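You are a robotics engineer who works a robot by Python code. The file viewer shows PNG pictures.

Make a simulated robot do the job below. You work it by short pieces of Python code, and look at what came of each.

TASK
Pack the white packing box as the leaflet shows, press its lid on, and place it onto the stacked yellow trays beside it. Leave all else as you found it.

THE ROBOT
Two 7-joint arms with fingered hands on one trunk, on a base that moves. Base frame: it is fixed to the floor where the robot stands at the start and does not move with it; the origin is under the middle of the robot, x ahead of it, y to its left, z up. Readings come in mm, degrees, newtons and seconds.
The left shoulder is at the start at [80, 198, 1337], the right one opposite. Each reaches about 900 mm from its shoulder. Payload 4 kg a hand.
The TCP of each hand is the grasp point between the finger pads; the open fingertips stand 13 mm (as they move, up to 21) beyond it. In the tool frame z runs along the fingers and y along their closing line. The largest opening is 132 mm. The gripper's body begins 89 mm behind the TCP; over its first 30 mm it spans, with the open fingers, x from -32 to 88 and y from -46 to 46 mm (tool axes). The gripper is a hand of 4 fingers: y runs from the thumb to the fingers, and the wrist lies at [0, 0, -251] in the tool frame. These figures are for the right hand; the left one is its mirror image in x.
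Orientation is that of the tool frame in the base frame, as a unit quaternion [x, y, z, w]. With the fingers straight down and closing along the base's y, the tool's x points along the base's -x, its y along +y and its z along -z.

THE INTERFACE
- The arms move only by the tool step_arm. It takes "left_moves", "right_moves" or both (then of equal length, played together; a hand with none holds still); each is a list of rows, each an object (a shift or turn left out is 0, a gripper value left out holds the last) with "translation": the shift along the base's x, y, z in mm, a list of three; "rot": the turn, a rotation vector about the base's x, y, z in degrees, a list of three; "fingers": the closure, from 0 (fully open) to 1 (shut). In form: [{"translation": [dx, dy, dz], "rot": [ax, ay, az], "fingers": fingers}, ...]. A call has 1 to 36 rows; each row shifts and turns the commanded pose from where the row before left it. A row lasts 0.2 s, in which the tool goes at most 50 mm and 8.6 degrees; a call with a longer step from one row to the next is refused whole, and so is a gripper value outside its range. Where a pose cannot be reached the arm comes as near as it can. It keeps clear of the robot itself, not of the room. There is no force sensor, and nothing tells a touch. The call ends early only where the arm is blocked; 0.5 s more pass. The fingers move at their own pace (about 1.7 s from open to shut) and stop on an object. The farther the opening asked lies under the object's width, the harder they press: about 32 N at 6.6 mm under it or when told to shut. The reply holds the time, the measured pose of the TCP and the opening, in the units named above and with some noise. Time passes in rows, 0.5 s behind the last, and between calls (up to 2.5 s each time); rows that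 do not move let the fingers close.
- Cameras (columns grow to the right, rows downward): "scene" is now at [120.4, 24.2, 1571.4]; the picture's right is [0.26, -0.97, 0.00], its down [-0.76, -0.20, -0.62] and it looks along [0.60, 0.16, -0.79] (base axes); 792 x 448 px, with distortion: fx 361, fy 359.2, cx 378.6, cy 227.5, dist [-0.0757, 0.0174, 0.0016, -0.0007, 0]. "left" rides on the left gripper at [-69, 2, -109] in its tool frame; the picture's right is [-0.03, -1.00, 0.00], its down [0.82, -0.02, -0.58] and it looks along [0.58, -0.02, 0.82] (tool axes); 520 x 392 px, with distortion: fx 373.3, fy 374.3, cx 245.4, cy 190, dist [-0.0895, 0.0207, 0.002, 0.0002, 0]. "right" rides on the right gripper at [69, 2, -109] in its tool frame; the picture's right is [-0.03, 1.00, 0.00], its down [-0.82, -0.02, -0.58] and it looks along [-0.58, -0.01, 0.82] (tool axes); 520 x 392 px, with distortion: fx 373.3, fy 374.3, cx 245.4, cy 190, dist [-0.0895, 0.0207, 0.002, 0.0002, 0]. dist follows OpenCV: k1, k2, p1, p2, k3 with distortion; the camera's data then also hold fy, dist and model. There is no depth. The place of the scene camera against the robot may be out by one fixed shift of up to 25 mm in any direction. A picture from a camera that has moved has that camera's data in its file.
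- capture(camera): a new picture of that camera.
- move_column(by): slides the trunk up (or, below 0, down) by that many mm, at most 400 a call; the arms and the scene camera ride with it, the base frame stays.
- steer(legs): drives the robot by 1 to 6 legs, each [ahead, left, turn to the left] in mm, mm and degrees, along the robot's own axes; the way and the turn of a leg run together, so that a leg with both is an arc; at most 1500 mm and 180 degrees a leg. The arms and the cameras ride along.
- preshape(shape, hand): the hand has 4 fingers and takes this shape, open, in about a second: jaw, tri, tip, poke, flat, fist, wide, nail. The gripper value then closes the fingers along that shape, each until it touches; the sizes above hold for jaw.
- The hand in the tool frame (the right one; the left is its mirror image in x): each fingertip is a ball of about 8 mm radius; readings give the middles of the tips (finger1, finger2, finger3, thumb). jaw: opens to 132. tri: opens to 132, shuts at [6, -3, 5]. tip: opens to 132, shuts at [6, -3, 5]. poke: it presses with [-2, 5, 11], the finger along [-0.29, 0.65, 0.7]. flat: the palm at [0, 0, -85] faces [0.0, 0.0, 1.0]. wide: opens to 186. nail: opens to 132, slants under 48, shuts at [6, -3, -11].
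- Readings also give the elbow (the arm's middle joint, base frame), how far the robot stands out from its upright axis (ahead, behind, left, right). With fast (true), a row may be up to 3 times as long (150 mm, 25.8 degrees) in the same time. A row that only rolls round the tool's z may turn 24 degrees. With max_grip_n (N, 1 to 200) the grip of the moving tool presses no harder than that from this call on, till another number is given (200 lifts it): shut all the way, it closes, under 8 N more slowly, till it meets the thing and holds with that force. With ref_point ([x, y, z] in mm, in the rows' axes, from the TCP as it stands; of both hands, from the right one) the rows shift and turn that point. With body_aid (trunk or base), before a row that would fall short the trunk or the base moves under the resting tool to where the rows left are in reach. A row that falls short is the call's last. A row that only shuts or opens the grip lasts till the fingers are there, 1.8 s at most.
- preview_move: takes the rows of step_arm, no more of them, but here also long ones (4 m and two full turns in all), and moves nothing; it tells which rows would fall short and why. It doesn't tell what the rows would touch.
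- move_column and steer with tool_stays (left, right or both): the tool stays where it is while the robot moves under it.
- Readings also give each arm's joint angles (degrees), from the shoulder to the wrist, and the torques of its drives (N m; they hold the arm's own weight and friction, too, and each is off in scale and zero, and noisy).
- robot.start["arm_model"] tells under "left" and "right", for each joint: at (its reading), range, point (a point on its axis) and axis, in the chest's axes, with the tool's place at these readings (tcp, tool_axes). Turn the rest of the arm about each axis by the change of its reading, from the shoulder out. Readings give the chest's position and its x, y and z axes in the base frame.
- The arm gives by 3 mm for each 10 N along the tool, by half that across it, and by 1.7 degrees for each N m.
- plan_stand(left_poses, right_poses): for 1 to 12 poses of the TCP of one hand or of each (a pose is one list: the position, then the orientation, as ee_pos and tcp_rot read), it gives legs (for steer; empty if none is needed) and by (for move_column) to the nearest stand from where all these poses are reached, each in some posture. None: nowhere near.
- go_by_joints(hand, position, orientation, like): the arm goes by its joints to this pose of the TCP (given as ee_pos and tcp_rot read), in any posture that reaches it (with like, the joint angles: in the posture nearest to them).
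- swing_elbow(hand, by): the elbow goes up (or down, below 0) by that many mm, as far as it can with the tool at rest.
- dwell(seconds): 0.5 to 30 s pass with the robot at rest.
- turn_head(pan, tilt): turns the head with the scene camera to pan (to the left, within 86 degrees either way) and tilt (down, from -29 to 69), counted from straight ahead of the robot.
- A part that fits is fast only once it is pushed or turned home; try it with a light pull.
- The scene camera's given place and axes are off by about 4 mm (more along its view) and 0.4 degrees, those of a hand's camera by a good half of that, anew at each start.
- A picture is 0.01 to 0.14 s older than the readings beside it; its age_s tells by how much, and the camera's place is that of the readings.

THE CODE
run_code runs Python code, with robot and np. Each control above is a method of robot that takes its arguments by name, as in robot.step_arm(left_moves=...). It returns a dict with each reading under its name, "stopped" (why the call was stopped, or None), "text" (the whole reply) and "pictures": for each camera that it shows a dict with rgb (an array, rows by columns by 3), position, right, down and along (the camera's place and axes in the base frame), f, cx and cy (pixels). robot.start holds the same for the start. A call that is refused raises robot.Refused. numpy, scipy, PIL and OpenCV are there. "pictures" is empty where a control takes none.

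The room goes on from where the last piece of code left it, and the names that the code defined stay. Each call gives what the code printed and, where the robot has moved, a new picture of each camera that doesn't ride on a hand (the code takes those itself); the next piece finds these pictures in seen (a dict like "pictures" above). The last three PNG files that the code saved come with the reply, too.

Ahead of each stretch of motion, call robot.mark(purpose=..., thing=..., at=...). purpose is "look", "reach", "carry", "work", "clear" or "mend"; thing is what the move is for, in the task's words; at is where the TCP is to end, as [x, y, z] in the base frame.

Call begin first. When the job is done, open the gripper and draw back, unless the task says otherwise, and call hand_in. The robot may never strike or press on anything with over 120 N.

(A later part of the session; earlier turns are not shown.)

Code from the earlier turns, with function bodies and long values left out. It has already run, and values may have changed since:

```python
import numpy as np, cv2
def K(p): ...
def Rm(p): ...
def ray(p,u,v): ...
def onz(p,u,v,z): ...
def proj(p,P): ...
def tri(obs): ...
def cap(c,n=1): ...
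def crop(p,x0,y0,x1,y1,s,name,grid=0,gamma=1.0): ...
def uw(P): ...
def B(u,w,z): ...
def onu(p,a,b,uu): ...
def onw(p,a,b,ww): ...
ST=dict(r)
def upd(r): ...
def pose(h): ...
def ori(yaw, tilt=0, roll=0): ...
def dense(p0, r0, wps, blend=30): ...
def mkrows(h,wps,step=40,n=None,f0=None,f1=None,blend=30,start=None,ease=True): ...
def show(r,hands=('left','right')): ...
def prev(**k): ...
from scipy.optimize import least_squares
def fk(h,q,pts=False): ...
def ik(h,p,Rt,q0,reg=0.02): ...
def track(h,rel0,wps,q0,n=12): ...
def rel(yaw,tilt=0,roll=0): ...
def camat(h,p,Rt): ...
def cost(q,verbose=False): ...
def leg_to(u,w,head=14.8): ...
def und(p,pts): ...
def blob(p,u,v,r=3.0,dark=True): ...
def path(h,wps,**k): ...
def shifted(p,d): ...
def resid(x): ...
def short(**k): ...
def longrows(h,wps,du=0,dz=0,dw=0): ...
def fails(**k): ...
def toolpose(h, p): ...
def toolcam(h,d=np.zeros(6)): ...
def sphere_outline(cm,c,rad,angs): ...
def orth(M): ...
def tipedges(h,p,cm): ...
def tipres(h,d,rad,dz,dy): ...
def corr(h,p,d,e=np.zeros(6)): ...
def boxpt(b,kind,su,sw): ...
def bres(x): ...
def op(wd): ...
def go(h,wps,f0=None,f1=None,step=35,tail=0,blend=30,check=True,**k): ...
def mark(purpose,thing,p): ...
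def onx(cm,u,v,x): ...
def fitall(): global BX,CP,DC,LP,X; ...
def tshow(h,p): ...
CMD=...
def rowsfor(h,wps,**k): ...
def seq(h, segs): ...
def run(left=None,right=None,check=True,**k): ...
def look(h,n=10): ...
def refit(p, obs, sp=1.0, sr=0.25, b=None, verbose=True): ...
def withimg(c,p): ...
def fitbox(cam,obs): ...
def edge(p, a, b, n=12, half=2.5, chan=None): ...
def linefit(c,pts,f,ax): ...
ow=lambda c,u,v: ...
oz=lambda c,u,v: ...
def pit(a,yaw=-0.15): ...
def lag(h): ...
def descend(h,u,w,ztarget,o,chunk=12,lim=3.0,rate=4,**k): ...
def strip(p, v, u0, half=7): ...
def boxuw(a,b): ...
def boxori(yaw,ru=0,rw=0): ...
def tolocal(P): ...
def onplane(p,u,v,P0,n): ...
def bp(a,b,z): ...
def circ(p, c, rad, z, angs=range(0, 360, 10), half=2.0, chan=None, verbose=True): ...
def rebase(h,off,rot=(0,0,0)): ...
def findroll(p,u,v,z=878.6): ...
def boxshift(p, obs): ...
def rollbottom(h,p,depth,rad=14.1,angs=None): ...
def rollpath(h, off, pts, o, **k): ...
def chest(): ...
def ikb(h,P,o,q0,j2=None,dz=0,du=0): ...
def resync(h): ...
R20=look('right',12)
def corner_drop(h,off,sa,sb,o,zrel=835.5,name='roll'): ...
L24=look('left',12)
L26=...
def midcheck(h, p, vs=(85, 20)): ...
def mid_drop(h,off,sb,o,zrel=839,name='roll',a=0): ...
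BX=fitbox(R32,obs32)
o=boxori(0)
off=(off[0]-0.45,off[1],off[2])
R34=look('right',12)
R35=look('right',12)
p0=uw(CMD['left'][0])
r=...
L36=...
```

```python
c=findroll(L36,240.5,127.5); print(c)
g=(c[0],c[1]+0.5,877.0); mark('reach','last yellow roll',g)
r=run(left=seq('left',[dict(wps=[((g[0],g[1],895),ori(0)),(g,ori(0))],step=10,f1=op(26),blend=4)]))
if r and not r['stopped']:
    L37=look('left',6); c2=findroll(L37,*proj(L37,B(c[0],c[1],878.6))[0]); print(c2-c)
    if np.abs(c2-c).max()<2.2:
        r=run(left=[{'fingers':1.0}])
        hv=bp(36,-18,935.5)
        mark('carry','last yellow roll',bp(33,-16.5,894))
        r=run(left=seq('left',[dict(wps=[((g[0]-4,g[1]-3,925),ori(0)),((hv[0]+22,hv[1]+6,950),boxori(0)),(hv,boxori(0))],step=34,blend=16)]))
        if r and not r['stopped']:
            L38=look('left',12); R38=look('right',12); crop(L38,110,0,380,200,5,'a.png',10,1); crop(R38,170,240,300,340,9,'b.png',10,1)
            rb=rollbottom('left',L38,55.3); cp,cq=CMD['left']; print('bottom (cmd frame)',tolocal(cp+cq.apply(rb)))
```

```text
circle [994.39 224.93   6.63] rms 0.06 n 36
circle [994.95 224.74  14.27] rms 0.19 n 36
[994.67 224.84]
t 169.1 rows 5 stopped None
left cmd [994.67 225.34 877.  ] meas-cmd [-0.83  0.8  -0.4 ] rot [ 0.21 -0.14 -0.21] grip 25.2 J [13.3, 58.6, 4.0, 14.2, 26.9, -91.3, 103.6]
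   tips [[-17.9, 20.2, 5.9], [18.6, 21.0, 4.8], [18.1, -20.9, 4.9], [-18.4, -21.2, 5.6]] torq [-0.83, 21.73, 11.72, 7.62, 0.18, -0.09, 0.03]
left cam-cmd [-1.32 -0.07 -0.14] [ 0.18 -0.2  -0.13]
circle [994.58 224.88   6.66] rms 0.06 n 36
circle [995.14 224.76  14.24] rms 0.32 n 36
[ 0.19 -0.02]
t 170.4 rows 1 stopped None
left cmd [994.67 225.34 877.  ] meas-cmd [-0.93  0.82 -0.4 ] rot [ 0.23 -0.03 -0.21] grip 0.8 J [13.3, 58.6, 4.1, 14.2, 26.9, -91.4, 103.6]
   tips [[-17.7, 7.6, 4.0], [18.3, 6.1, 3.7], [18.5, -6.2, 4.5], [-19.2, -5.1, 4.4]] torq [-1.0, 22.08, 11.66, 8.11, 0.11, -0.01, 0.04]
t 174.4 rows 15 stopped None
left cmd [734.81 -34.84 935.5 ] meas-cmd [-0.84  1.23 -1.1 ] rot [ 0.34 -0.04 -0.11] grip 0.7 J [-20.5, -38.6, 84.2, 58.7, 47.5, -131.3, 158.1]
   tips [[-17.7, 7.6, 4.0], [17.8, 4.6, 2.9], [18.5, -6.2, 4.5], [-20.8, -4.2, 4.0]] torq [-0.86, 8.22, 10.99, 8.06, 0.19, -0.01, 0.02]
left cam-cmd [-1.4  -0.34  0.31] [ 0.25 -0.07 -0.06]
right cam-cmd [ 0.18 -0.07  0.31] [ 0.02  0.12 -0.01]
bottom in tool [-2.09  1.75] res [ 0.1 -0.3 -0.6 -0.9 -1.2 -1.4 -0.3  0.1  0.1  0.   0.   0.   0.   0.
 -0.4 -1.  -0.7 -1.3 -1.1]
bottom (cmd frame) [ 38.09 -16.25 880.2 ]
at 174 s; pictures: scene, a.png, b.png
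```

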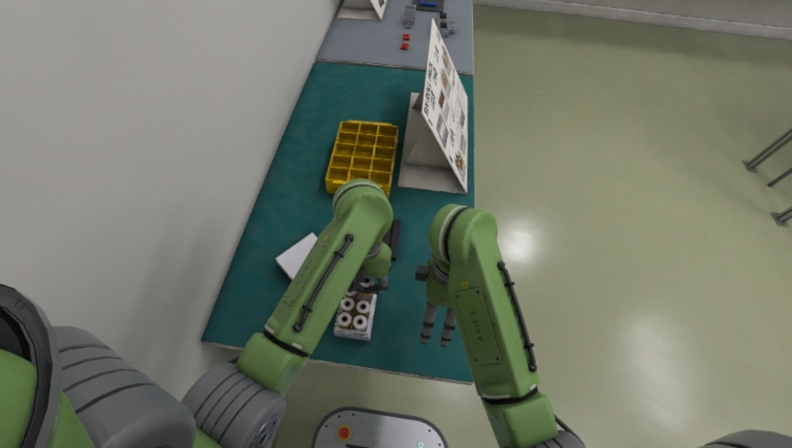

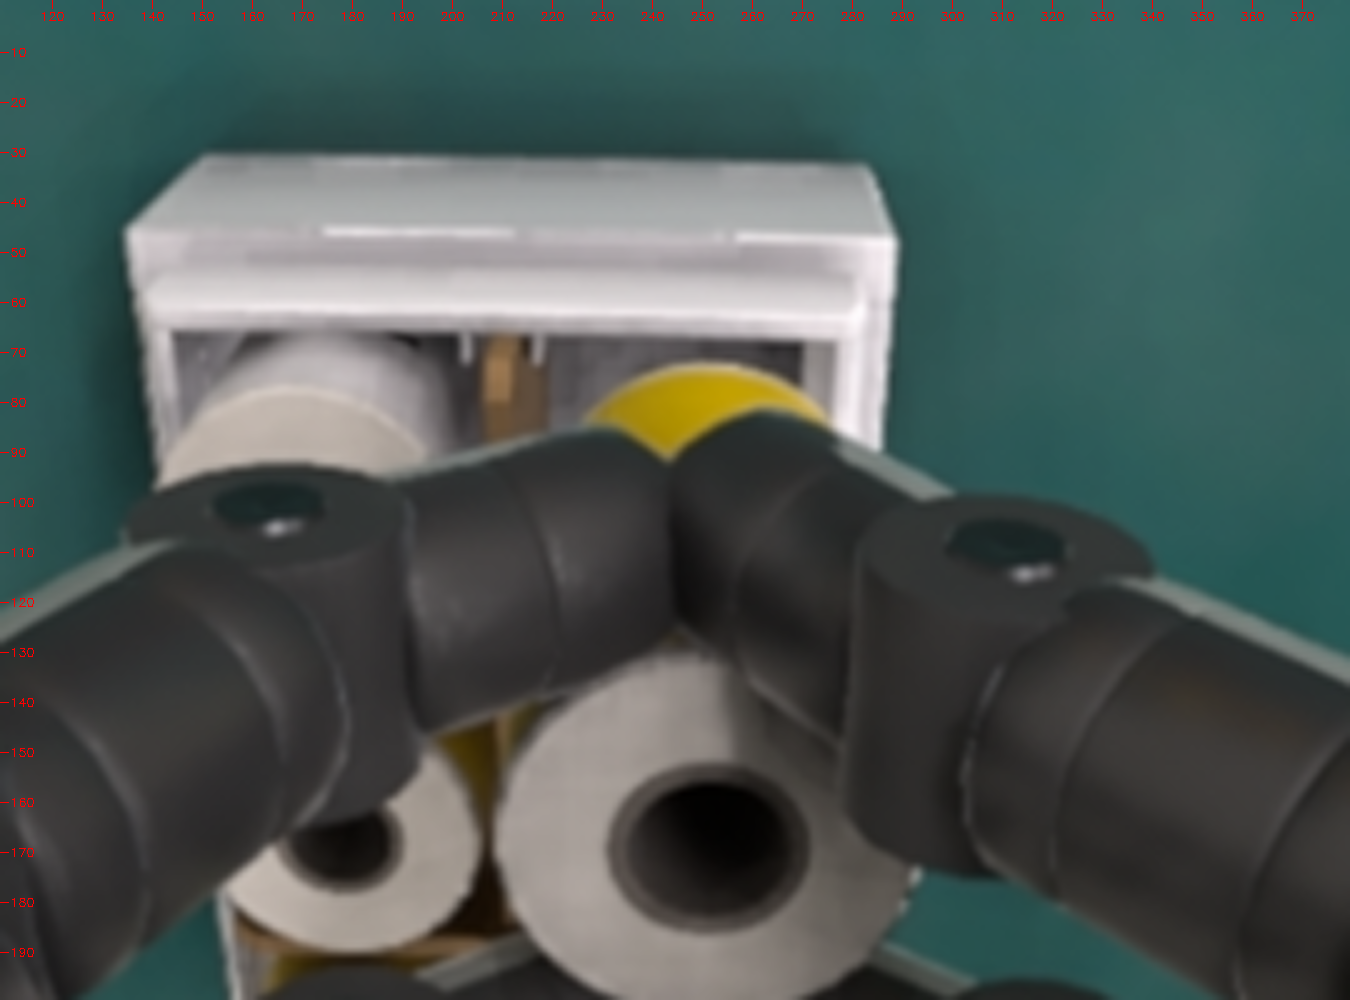

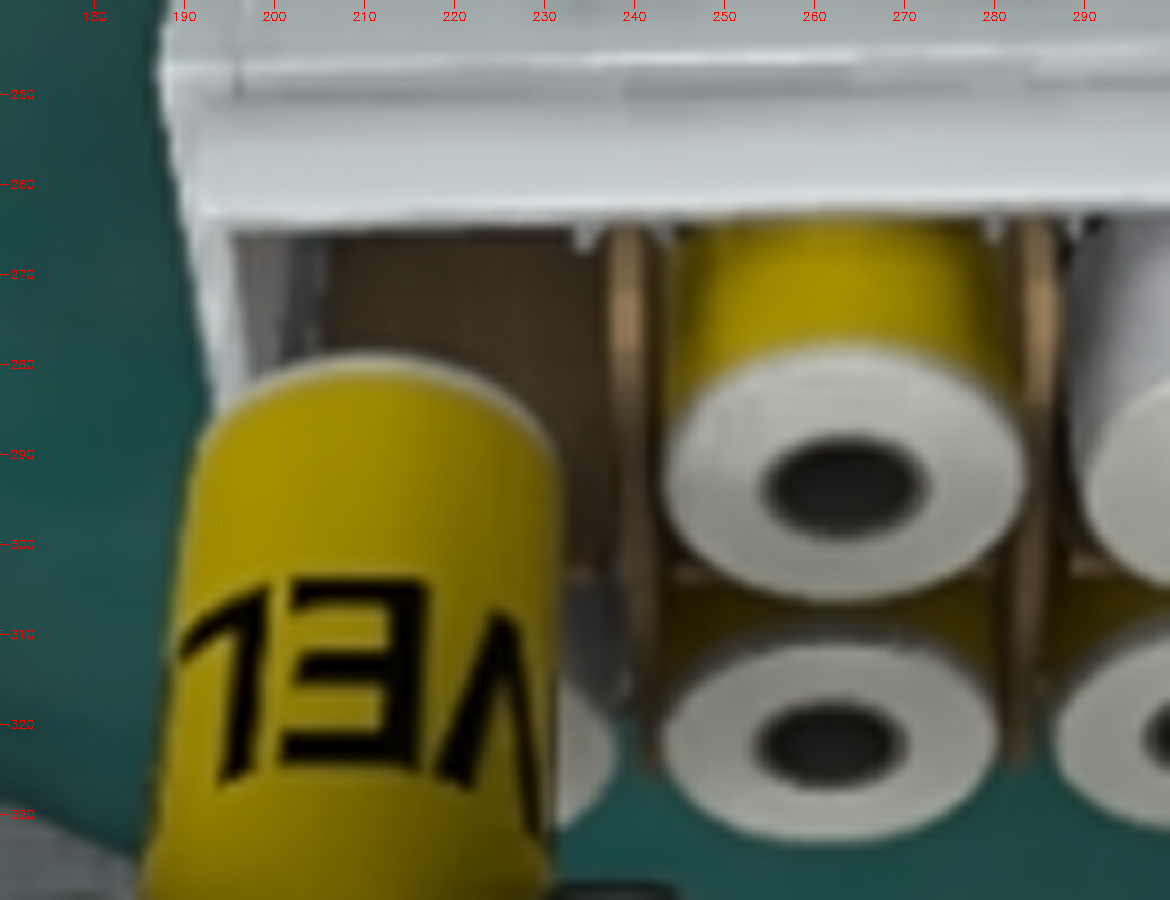

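```python
print(BX, CMD)
print(boxshift(L38,[('f',1,1,150,30.5),('f',1,-1,283,32.3),('s',1,1,134.3,45.5),('s',1,-1,289,47),('r',1,1,143.7,65),('r',1,-1,277,67)]))
print(BX)
from PIL import Image
Image.fromarray(L38['rgb']).resize((1040,784),Image.LANCZOS).save('a.png')
Image.fromarray(R38['rgb']).resize((1040,784),Image.LANCZOS).save('b.png')
```

```text
[698.84 -16.77  -0.1  821.58 108.98  76.4   32.37  95.81  62.47  44.87] {'left': (array([719.33, 154.02, 935.5 ]), Rotation.from_matrix(array([[-0.97, -0.25,  0.  ],
                            [-0.25,  0.97, -0.  ],
                            [-0.  , -0.  , -1.  ]]))), 'right': (array([727.4 ,   6.79, 945.28]), Rotation.from_matrix(array([[ 0.25, -0.97,  0.  ],
                            [-0.97, -0.25,  0.  ],
                            [ 0.  , -0.  , -1.  ]])))}
hand-cmd [-0.05  0.48 -0.05] box yaw + 0.38 res [-1.4 -0.1  0.3 -0.1  0.1 -0.6  0.1 -0.2  0.6  0.7 -1.1  0.3]
[-0.05  0.48 -0.05  0.38]
[698.84 -16.77  -0.1  821.58 108.98  76.4   32.37  95.81  62.47  44.87]
at 174 s; pictures: a.png, b.png
```

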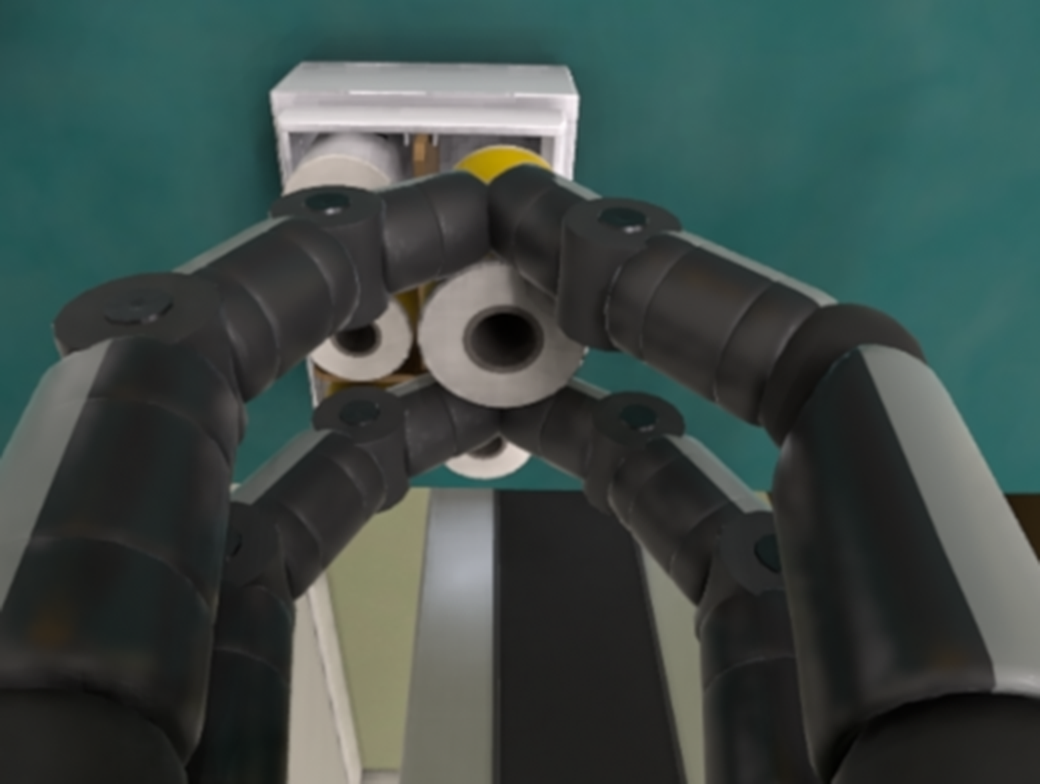

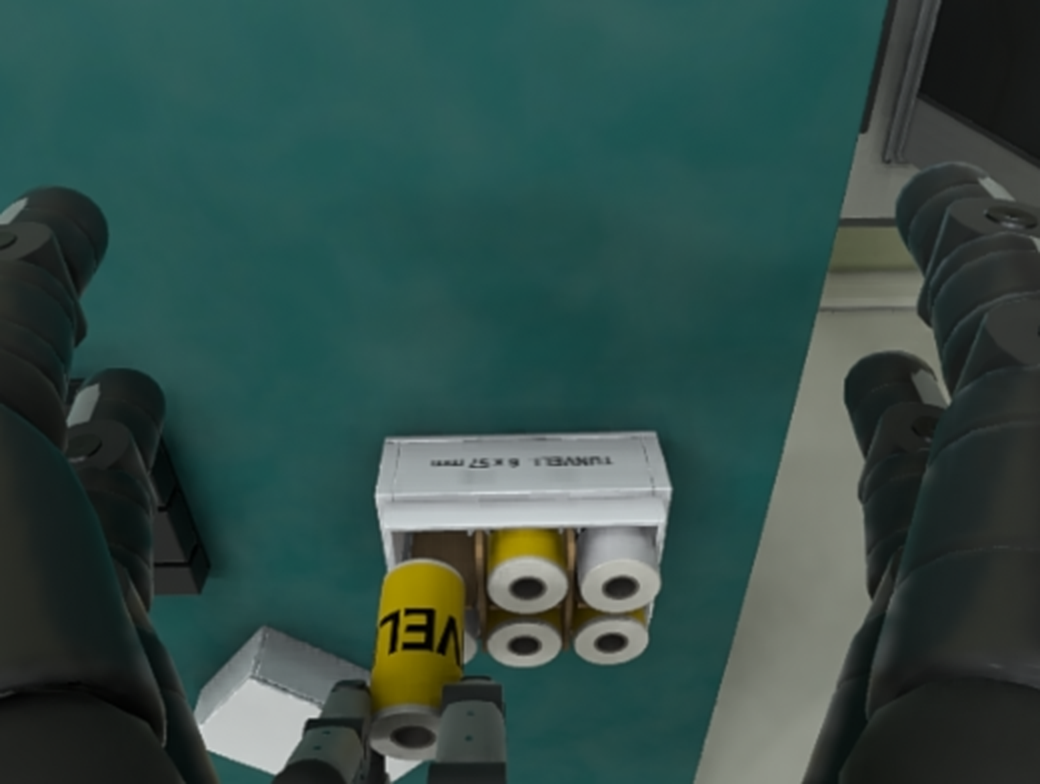

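```python
crop(L38,200,50,310,210,7,'a.png')
```

```text
at 174 s; pictures: a.png
```

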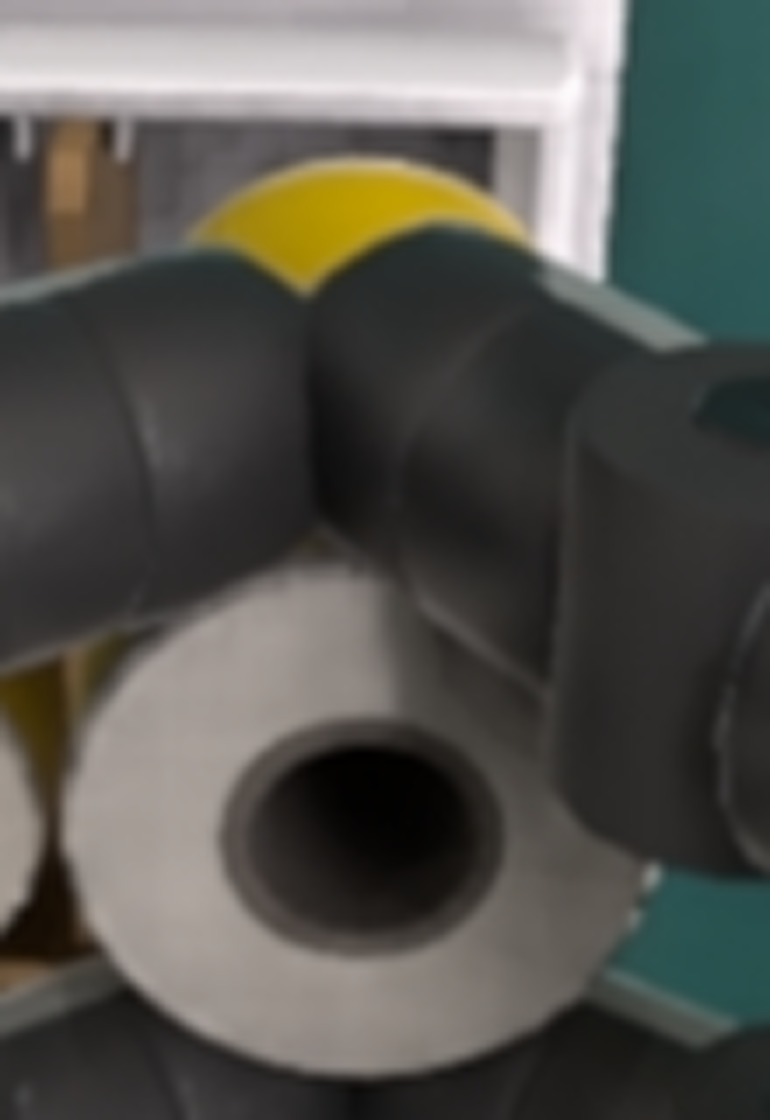

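```python
pts=np.array([(190,235),(230,197),(290,168),(360,157),(420,165),(480,195),(525,240)])/7+[200-.5,50-.5]
P=np.array([uw(onz(L38,x,y,880.0)) for x,y in pts])
s=least_squares(lambda c:np.linalg.norm(P[:,:2]-c,axis=1)-14.1,[735,-35]); print(s.x,s.fun, 'off',s.x-uw(CMD['left'][0])[:2])
pt=np.array([(362,835)])/7+[200-.5,50-.5]; print(uw(onz(L38,*pt[0],937.0))-uw(CMD['left'][0]))
```

```text
[734.58 -36.26] [-0.11 -0.01 -0.    0.07  0.13  0.   -0.17] off [-0.23 -1.43]
[-0.47 -1.03  1.5 ]
at 174 s; pictures: none, as the robot has not moved
```

```python
off=np.array([-0.3,-1.1,-55.5])
mark('carry','last yellow roll',bp(32,-14.2,894.5))
ok=corner_drop('left',off,1,-1,boxori(0),zrel=839,name='last yellow roll'); print(ok)
L39=look('left'); R39=look('right')
Image.fromarray(L39['rgb']).resize((1040,784),Image.LANCZOS).save('a.png')
Image.fromarray(R39['rgb']).resize((1040,784),Image.LANCZOS).save('b.png')
```

```text
t 176.4 rows 8 stopped None
left cmd [730.22 -30.43 915.5 ] meas-cmd [-0.01  0.61 -1.1 ] rot [ 0.33 -0.16 -0.11] grip 0.7 J [-20.1, -39.1, 81.2, 59.9, 45.1, -127.5, 155.2]
   tips [[-17.7, 7.6, 4.0], [17.8, 4.6, 2.9], [18.5, -6.2, 4.5], [-20.8, -4.2, 4.0]] torq [-0.71, 7.87, 10.61, 7.68, 0.14, -0.01, -0.01]
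t 177.7 rows 5 stopped None
left cmd [730.82 -31.03 894.5 ] meas-cmd [-0.07  1.69  0.4 ] rot [ 0.33 -0.16 -0.11] grip 0.6 J [-20.2, -37.7, 77.7, 59.5, 42.6, -123.5, 152.9]
   tips [[-17.7, 7.6, 4.0], [17.8, 4.6, 2.9], [18.5, -6.2, 4.5], [-20.8, -4.2, 4.0]] torq [-1.29, 7.25, 10.86, 8.23, 0.09, -0.06, -0.01]
t 179.5 rows 3 stopped None
left cmd [730.82 -31.03 894.5 ] meas-cmd [-0.05  1.37 -0.1 ] rot [ 0.33 -0.16 -0.11] grip 21.7 J [-20.2, -37.7, 77.6, 59.5, 42.6, -123.4, 152.9]
   tips [[-18.1, 18.8, 5.5], [18.1, 19.8, 5.3], [17.6, -19.4, 4.5], [-17.8, -19.0, 5.0]] torq [-1.12, 6.81, 10.7, 7.64, 0.1, -0.14, 0.06]
True
left cam-cmd [-0.36  0.21 -0.41] [ 0.24 -0.09 -0.12]
right cam-cmd [ 0.33 -0.21  0.32] [ 0.03  0.14 -0.02]
at 179 s; pictures: scene, a.png, b.png
```

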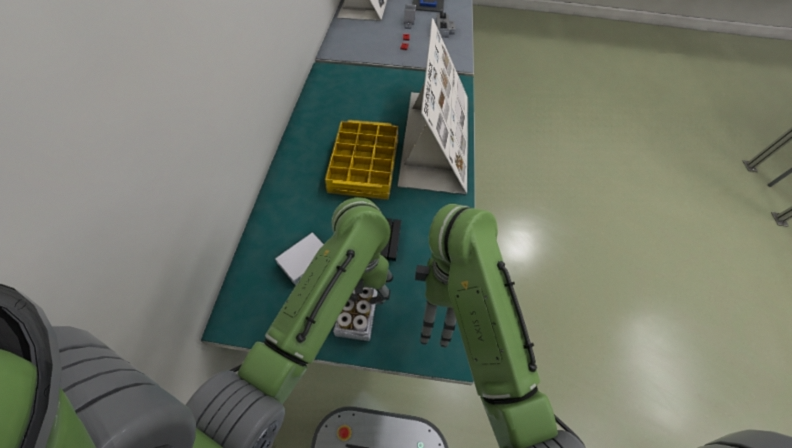

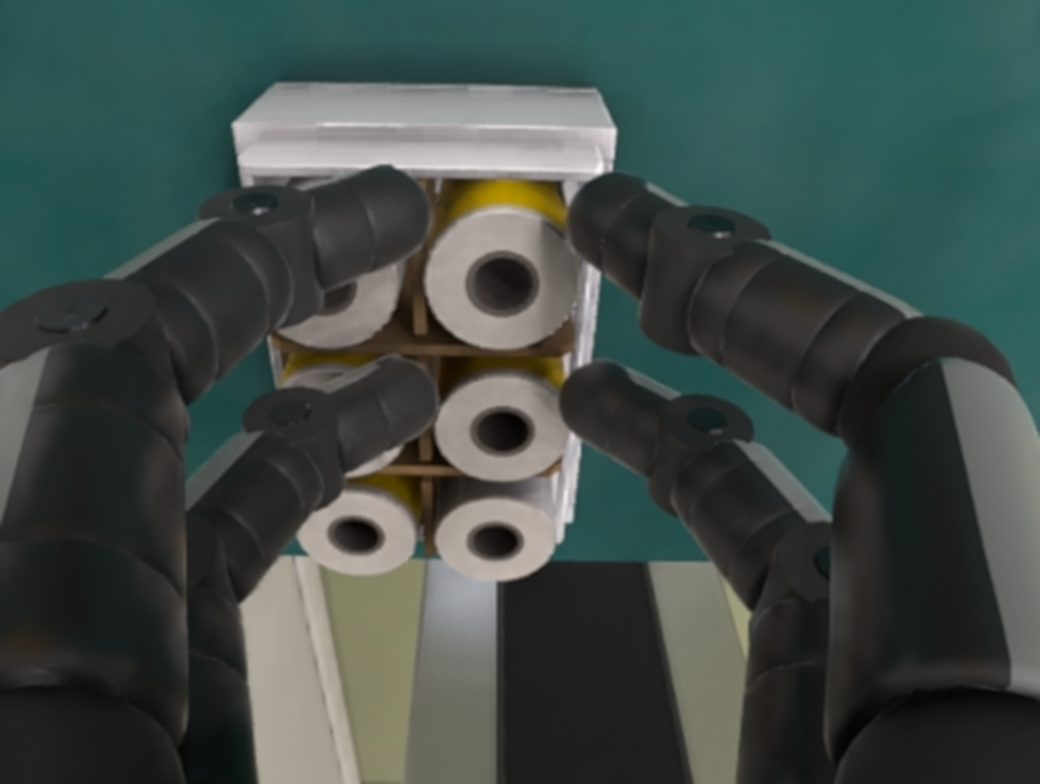

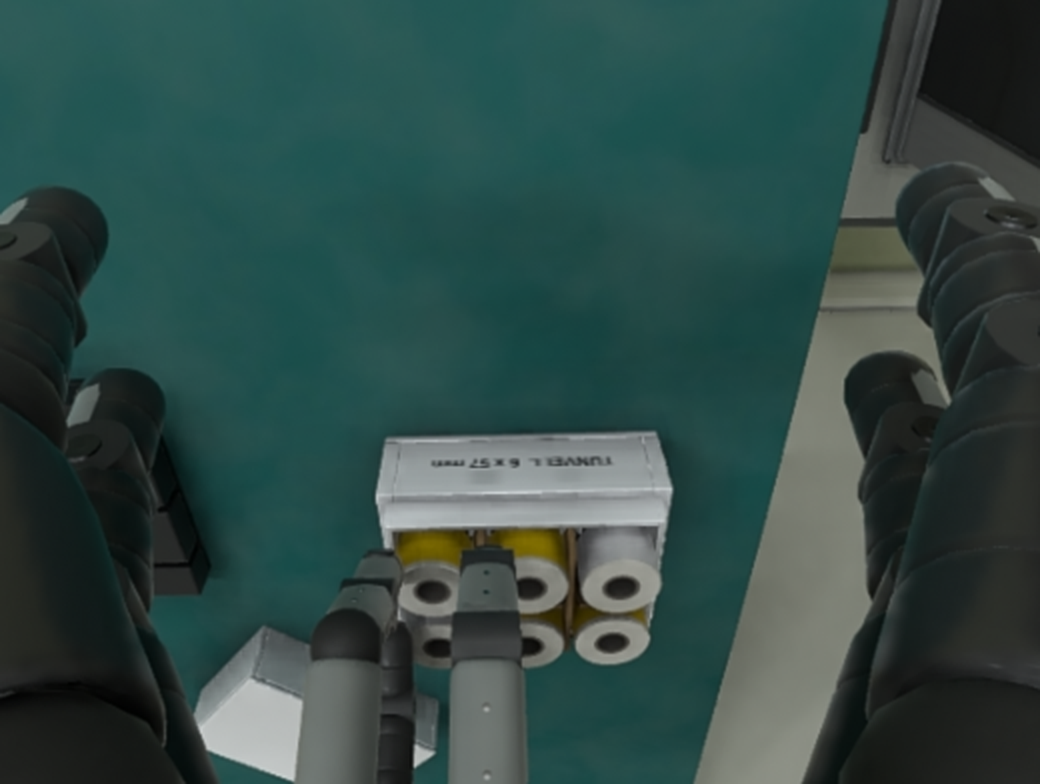

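```python
names=[k for k in globals() if len(k)<=4 and k[0] in 'LRS' and k[1:].isdigit() and isinstance(globals()[k],dict) and 'rgb' in globals()[k]]
for k in names:
    p=globals()[k]
    try:
        px=proj(p,np.array([B(815,128,852)]))[0]
        d=(B(815,128,852)-np.array(p['position']))@np.array(p['along'])
        if d>0 and 0<px[0]<p['rgb'].shape[1] and 0<px[1]<p['rgb'].shape[0]: print(k,px,uw(np.array(p['position'])),round(d))
    except Exception as e: print(k,e)
ims=[globals()[k]['rgb'] for k in ('L2','L10','L14','L32','L36','R17')]
Image.fromarray(np.vstack([np.hstack(ims[:3]),np.hstack(ims[3:])])).save('a.png')
```

```text
S0 [329.56 191.88] [ 122.59   -7.36 1571.4 ] 994
S2 [309.69 215.03] [ 365.08 -101.11 1563.5 ] 856
L2 [ 71.78 132.98] [ 931.24    9.95 1079.8 ] 252
R2 [131.39 371.22] [ 684.68 -244.82 1055.  ] 383
S3 [302.42 241.8 ] [ 436.86 -100.74 1565.9 ] 821
L3 [ 50.41 249.36] [ 990.68    3.26 1026.37] 242
L4 [ 33.02 265.44] [ 977.98    7.94 1001.5 ] 214
L5 [ 12.27 283.82] [973.87   6.14 982.31] 196
R3 [132.   370.85] [ 685.63 -241.6  1053.3 ] 380
R4 [132.   370.85] [ 685.63 -241.6  1053.3 ] 380
R5 [132.   370.85] [ 685.63 -241.6  1053.3 ] 380
R6 [132.   370.85] [ 685.63 -241.6  1053.3 ] 380
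R7 [132.   370.85] [ 685.63 -241.6  1053.3 ] 380
R8 [132.   370.85] [ 685.63 -241.6  1053.3 ] 380
L10 [274.01  55.45] [ 861.79  161.06 1052.01] 195
R11 [115.49 247.78] [ 714.88  -92.08 1035.87] 283
L11 [274.01  55.45] [ 861.79  161.06 1052.01] 195
R12 [ 30.95 350.27] [684.49 -81.08 976.3 ] 221
L12 [274.01  55.45] [ 861.79  161.06 1052.01] 195
R13 [ 88.33 318.37] [ 719.21  -78.31 1000.24] 237
L13 [274.01  55.45] [ 861.79  161.06 1052.01] 195
R15 [ 73.36 251.68] [ 684.65  -93.54 1031.87] 281
R16 [ 64.94 266.25] [ 685.17  -95.13 1019.36] 271
R17 [196.99 382.22] [ 754.59 -250.52 1045.3 ] 378
L14 [274.01  55.45] [ 861.79  161.06 1052.01] 195
L15 [411.55 264.56] [ 990.89  241.84 1019.01] 240
L16 [443.44 306.91] [989.22 248.06 984.01] 211
L17 [443.44 306.91] [989.22 248.06 984.01] 211
R18 [196.99 382.22] [ 754.59 -250.52 1045.3 ] 378
R19 [196.99 382.22] [ 754.59 -250.52 1045.3 ] 378
R20 [200.59 352.87] [ 757.66 -249.21 1077.99] 403
R22 [200.59 352.87] [ 757.66 -249.21 1077.99] 403
R23 [200.59 352.87] [ 757.66 -249.21 1077.99] 403
L24 [144.55  99.66] [ 900.39   80.57 1052.01] 209
R26 [ 94.51 256.09] [ 698.42  -62.38 1042.8 ] 268
L26 [265.82 127.51] [ 900.94  175.2  1052.01] 219
R27 [ 91.29 255.83] [ 697.14  -60.37 1041.1 ] 265
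R28 [ 72.79 302.79] [ 697.12  -63.07 1001.6 ] 235
L28 [265.82 127.51] [ 900.94  175.2  1052.01] 219
L29 [265.82 127.51] [ 900.94  175.2  1052.01] 219
R30 [ 47.28 254.53] [ 662.43  -60.65 1043.3 ] 268
L30 [265.82 127.51] [ 900.94  175.2  1052.01] 219
R31 [ 24.73 305.32] [ 663.42  -65.12 1001.1 ] 236
L31 [265.82 127.51] [ 900.94  175.2  1052.01] 219
L32 [141.62 277.24] [1009.05   63.84 1020.59] 249
R32 [150.21 372.61] [ 704.2  -244.71 1052.62] 381
R33 [150.21 372.61] [ 704.2  -244.71 1052.62] 381
R34 [150.21 372.61] [ 704.2  -244.71 1052.62] 381
R35 [150.21 372.61] [ 704.2  -244.71 1052.62] 381
L36 [366.43 335.9 ] [1058.89  224.84 1011.01] 273
L37 [380.2  371.41] [1060.56  228.17  984.01] 252
R38 [150.21 372.61] [ 704.2  -244.71 1052.62] 381
R39 [150.21 372.61] [ 704.2  -244.71 1052.62] 381
at 179 s; pictures: a.png
```

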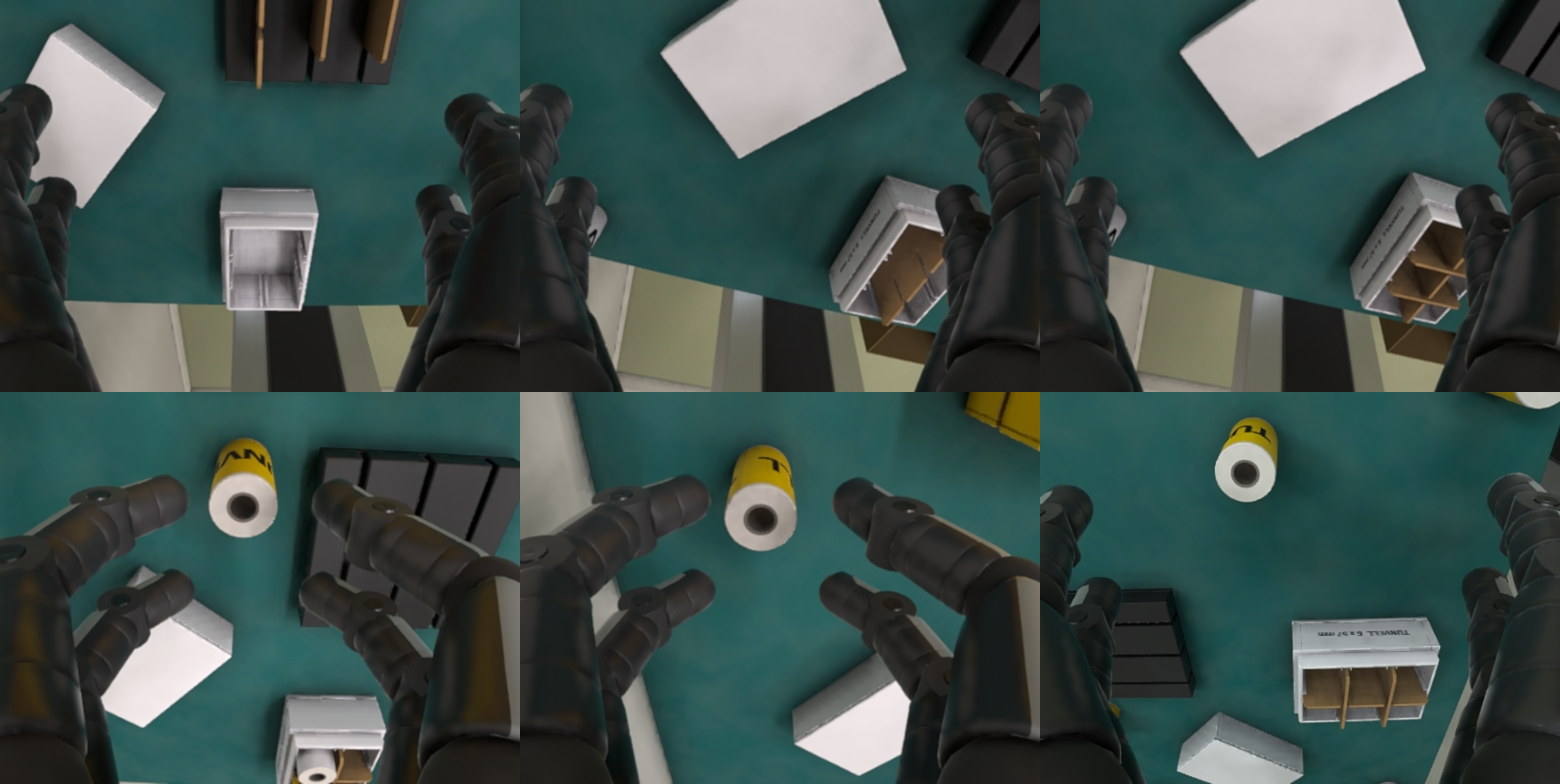

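```python
crop(L26,100,0,440,280,3,'a.png',20)
crop(L24,0,0,340,280,3,'b.png',20)
crop(R20,120,290,300,392,6,'c.png',10)
```

```text
at 179 s; pictures: a.png, b.png, c.png
```

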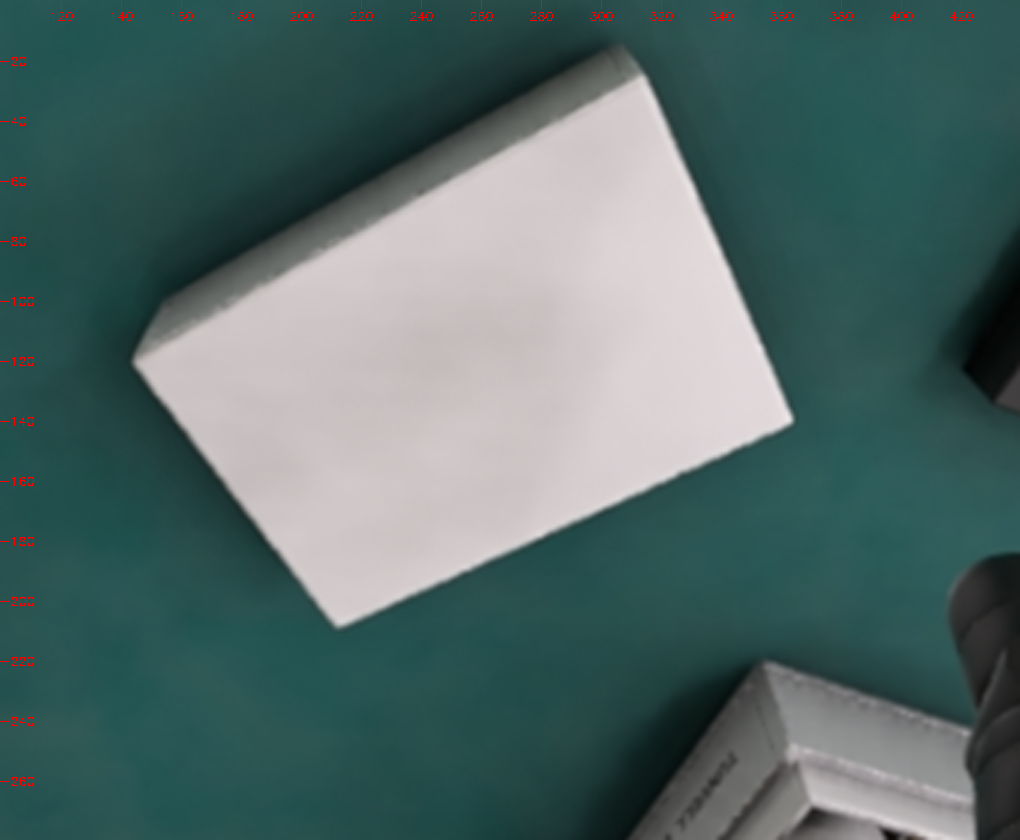

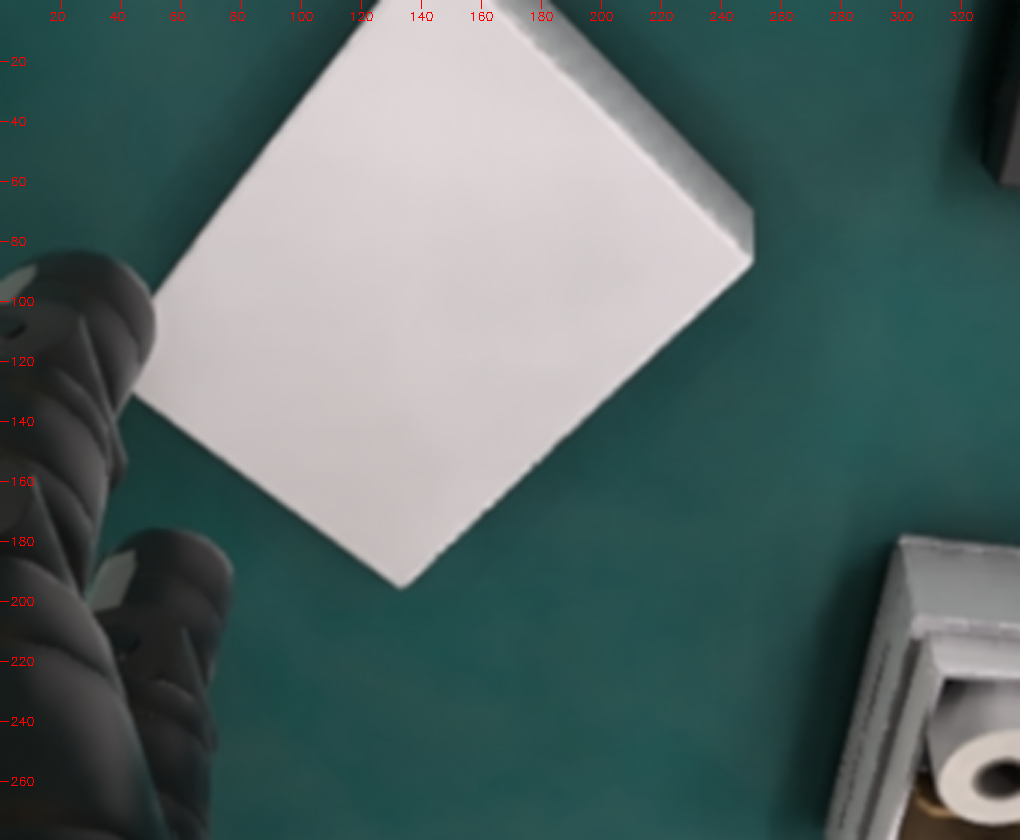

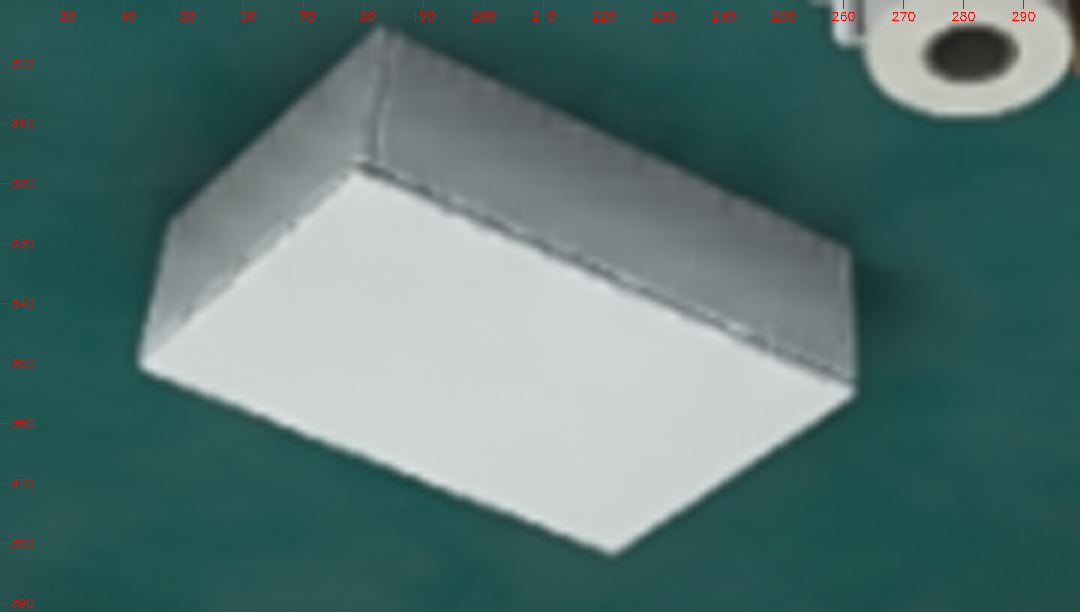

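```python
def lidpt(x,top,sa,sb):
    cu,cw,yaw,L_,W_,H_=x[:6]; t=np.radians(yaw); a,b=sa*L_/2,sb*W_/2
    return B(cu+a*np.cos(t)-b*np.sin(t),cw+a*np.sin(t)+b*np.cos(t),821.6+H_*top)
def cv(o,x0,y0,s): return [(t,a,b,x/s+x0-.5,y/s+y0-.5) for t,a,b,x,y in o]
lobs=[(L26,cv([(1,1,1,644,75),(1,1,-1,795,422),(1,-1,1,132,360),(1,-1,-1,337,630),(0,1,1,622,43),(0,-1,1,163,301)],100,0,3)),
      (L24,cv([(1,1,-1,754,262),(0,1,-1,754,209),(1,-1,-1,402,590)],0,0,3)),
      (R20,cv([(1,1,-1,358,165),(0,1,-1,383,24),(1,1,1,137,367),(0,1,1,168,220),(1,-1,-1,857,392),(0,-1,-1,851,250),(1,-1,1,612,556)],120,290,6))]
def f(x):
    out=[]
    for i,(p,o) in enumerate(lobs):
        sh=B(*x[6+3*i:9+3*i]); out+=list(((proj(p,np.array([lidpt(x,*q[:3])-sh for q in o]))-np.array([q[3:] for q in o]))/.4).ravel())
    return np.r_[out,x[6:]/np.array([.7]*6+[1.5]*3)]
s=least_squares(f,np.r_[815,128,-40,109,76,32,np.zeros(9)]); print(s.x,(s.fun*.4).round(1)); LD=s.x[:6].copy()
```

```text
[811.6  132.55 -39.61 108.66  76.27  30.32   0.23  -0.23   0.17   0.13
  -0.29   0.15  -1.67   2.41   1.21] [ 0.7 -0.1 -0.4  0.7 -0.1 -0.1  0.1 -0.3 -0.4 -0.2 -0.  -0.1  0.3 -0.5
 -0.4  0.3  0.1  0.3 -0.2  0.8 -0.5  0.1  0.  -0.4  0.3  0.4  0.1 -0.1
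  0.1 -0.2  0.4 -0.6  0.1 -0.1  0.1  0.1 -0.2  0.1 -0.4  0.6  0.3]
at 179 s; pictures: none, as the robot has not moved
```

```python
t=np.radians(LD[2]); g=np.array([LD[0]+8*np.cos(t),LD[1]+8*np.sin(t)]); oL=ori(LD[2]); c=uw(CMD['left'][0])
rows=seq('left',[dict(wps=[((c[0],c[1],916),boxori(0))],n=2,ease=False),
   dict(wps=[((775,40,925),ori(-18)),((g[0],g[1],900),oL),((g[0],g[1],846),oL)],step=28,f0=op(22),f1=op(104))])
for r_ in rows: print(np.round(r_.get('translation'),1),np.round(r_.get('rot',[0,0,0]),1),r_.get('fingers'))
print(short(left_moves=rows))
```

```text
[ 0.   0.  10.8] [-0.  0.  0.] None
[ 0.   0.  10.8] [-0.  0.  0.] None
[2.1 6.8 0.8] [ 0.   0.  -1.5] 0.7650682650682651
[ 4.5 14.6  1.6] [ 0.   0.  -3.3] 0.6968031968031968
[ 6.  19.5  2.2] [ 0.   0.  -4.4] 0.6285381285381286
[ 6.  19.5  2.1] [ 0.   0.  -4.4] 0.5602730602730603
[ 5.4 19.4  0.1] [ 0.   0.  -4.4] 0.492007992007992
[ 4.5 19.3 -2.9] [ 0.   0.  -4.4] 0.42374292374292377
[ 3.8 19.3 -5. ] [ 0.   0.  -4.4] 0.3554778554778555
[ 3.8 19.3 -5. ] [ 0.   0.  -4.4] 0.2872127872127872
[ 3.8 19.2 -5.1] [ 0.   0.  -4.3] 0.21894771894771892
[  2.7  13.8 -10.8] [ 0.   0.  -3.1] 0.21212121212121215
[  1.    4.8 -20.2] [ 0.   0.  -1.1] 0.21212121212121215
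[  0.   0. -19.] [ 0.  0. -0.] 0.21212121212121215
[ 0.   0.  -8.8] [0. 0. 0.] 0.21212121212121215
every row is in reach
at 179 s; pictures: scene
```

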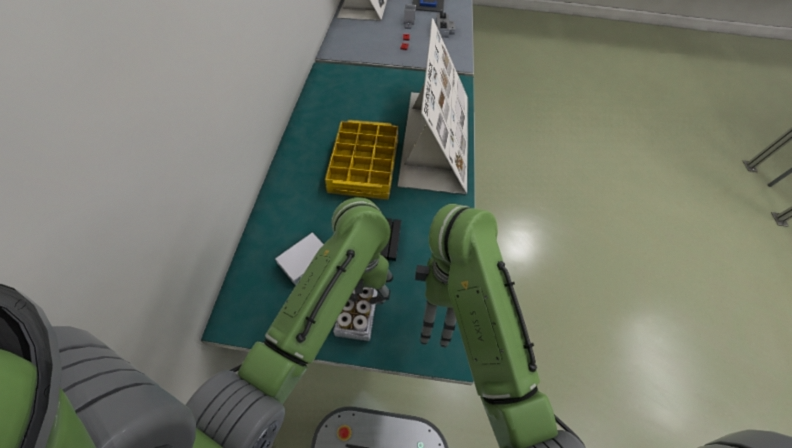

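```python
mark('reach','lid',(g[0],g[1],846))
r=run(left=rows)
L40=look('left')
im=cv2.resize(L40['rgb'],None,fx=2,fy=2,interpolation=cv2.INTER_CUBIC)
for tp in (0,1):
    for sa in (1,-1):
        for sb in (1,-1):
            x,y=proj(L40,np.array([lidpt(LD,tp,sa,sb)]))[0]; cv2.circle(im,(int(2*x+1),int(2*y+1)),3,(255,0,0),1)
Image.fromarray(im).save('a.png')
```

```text
t 182.8 rows 15 stopped None
left cmd [817.76 127.45 846.  ] meas-cmd [-0.73  1.83 -1.  ] rot [-0.1  -0.2  -0.01] grip 103.4 J [6.0, -13.3, 55.0, 54.0, 39.5, -117.5, 83.7]
   tips [[-18.1, 59.6, 5.0], [17.7, 60.3, 6.5], [17.1, -60.0, 5.4], [-17.7, -60.0, 6.7]] torq [-1.24, 10.6, 11.02, 8.42, 0.11, -0.03, 0.02]
left cam-cmd [-1.35  0.69 -1.21] [-0.02 -0.21 -0.1 ]
at 183 s; pictures: scene, a.png
```

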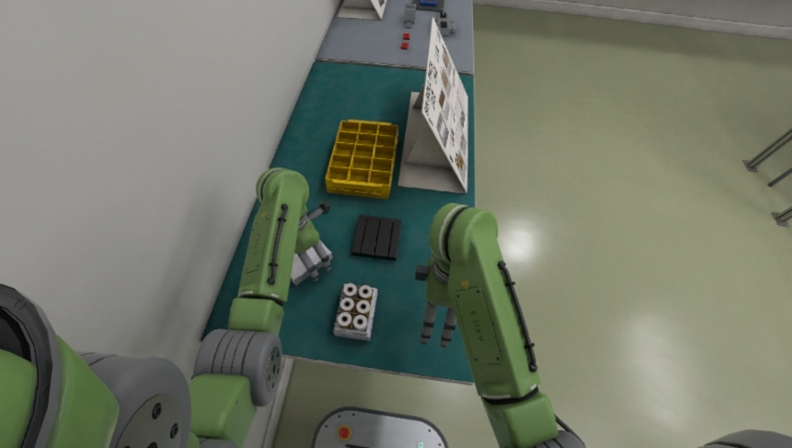

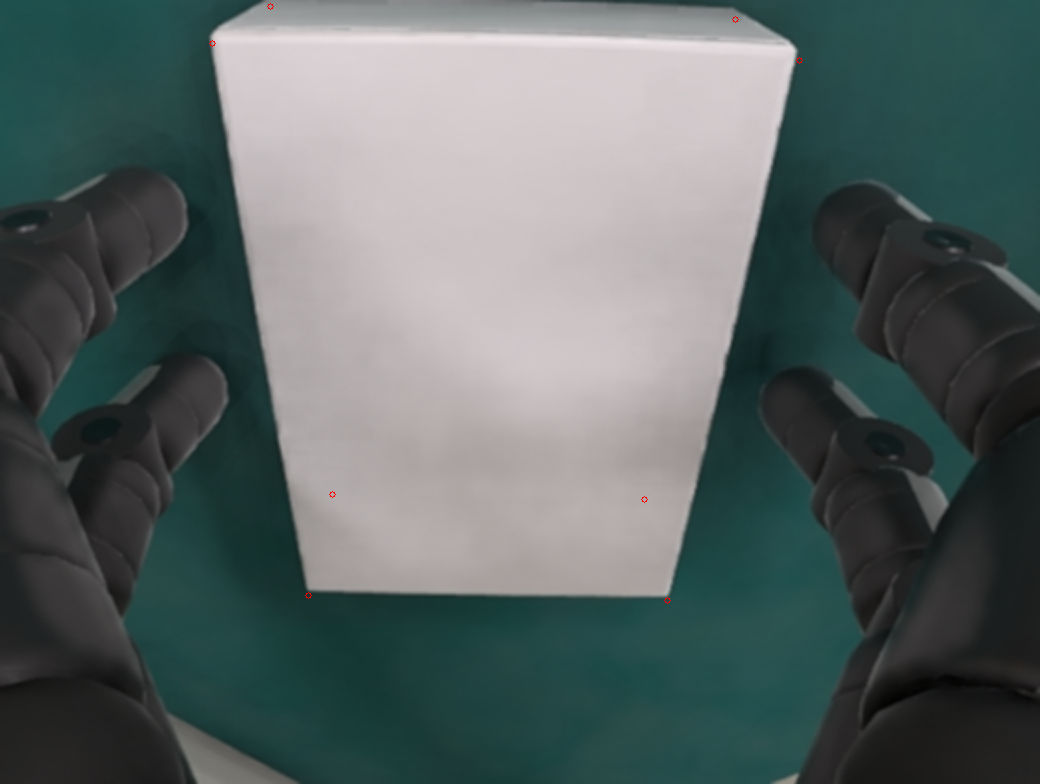

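```python
r=run(left=[{'fingers':op(66)},{'translation':[0,0,0]}],max_grip_n=30)
L41=look('left')
im=cv2.resize(L41['rgb'],None,fx=2,fy=2,interpolation=cv2.INTER_CUBIC)
Image.fromarray(im).save('a.png')
R41=look('right'); crop(R41,170,200,350,345,6,'b.png',10)
```

```text
t 184.5 rows 2 stopped None
left cmd [817.76 127.45 846.  ] meas-cmd [-0.75  1.73 -0.7 ] rot [-0.   -0.26 -0.01] grip 70.3 J [6.0, -13.4, 55.1, 54.2, 39.5, -117.4, 83.7]
   tips [[-18.3, 40.8, 5.1], [17.8, 42.5, 5.0], [18.5, -43.6, 5.1], [-18.6, -45.5, 5.1]] torq [-1.03, 10.99, 10.95, 8.23, 0.16, -0.06, 0.01]
left cam-cmd [-1.43  0.53 -1.  ] [-0.03 -0.3  -0.09]
right cam-cmd [0.24 0.18 0.29] [ 0.    0.13 -0.01]
at 185 s; pictures: scene, a.png, b.png
```

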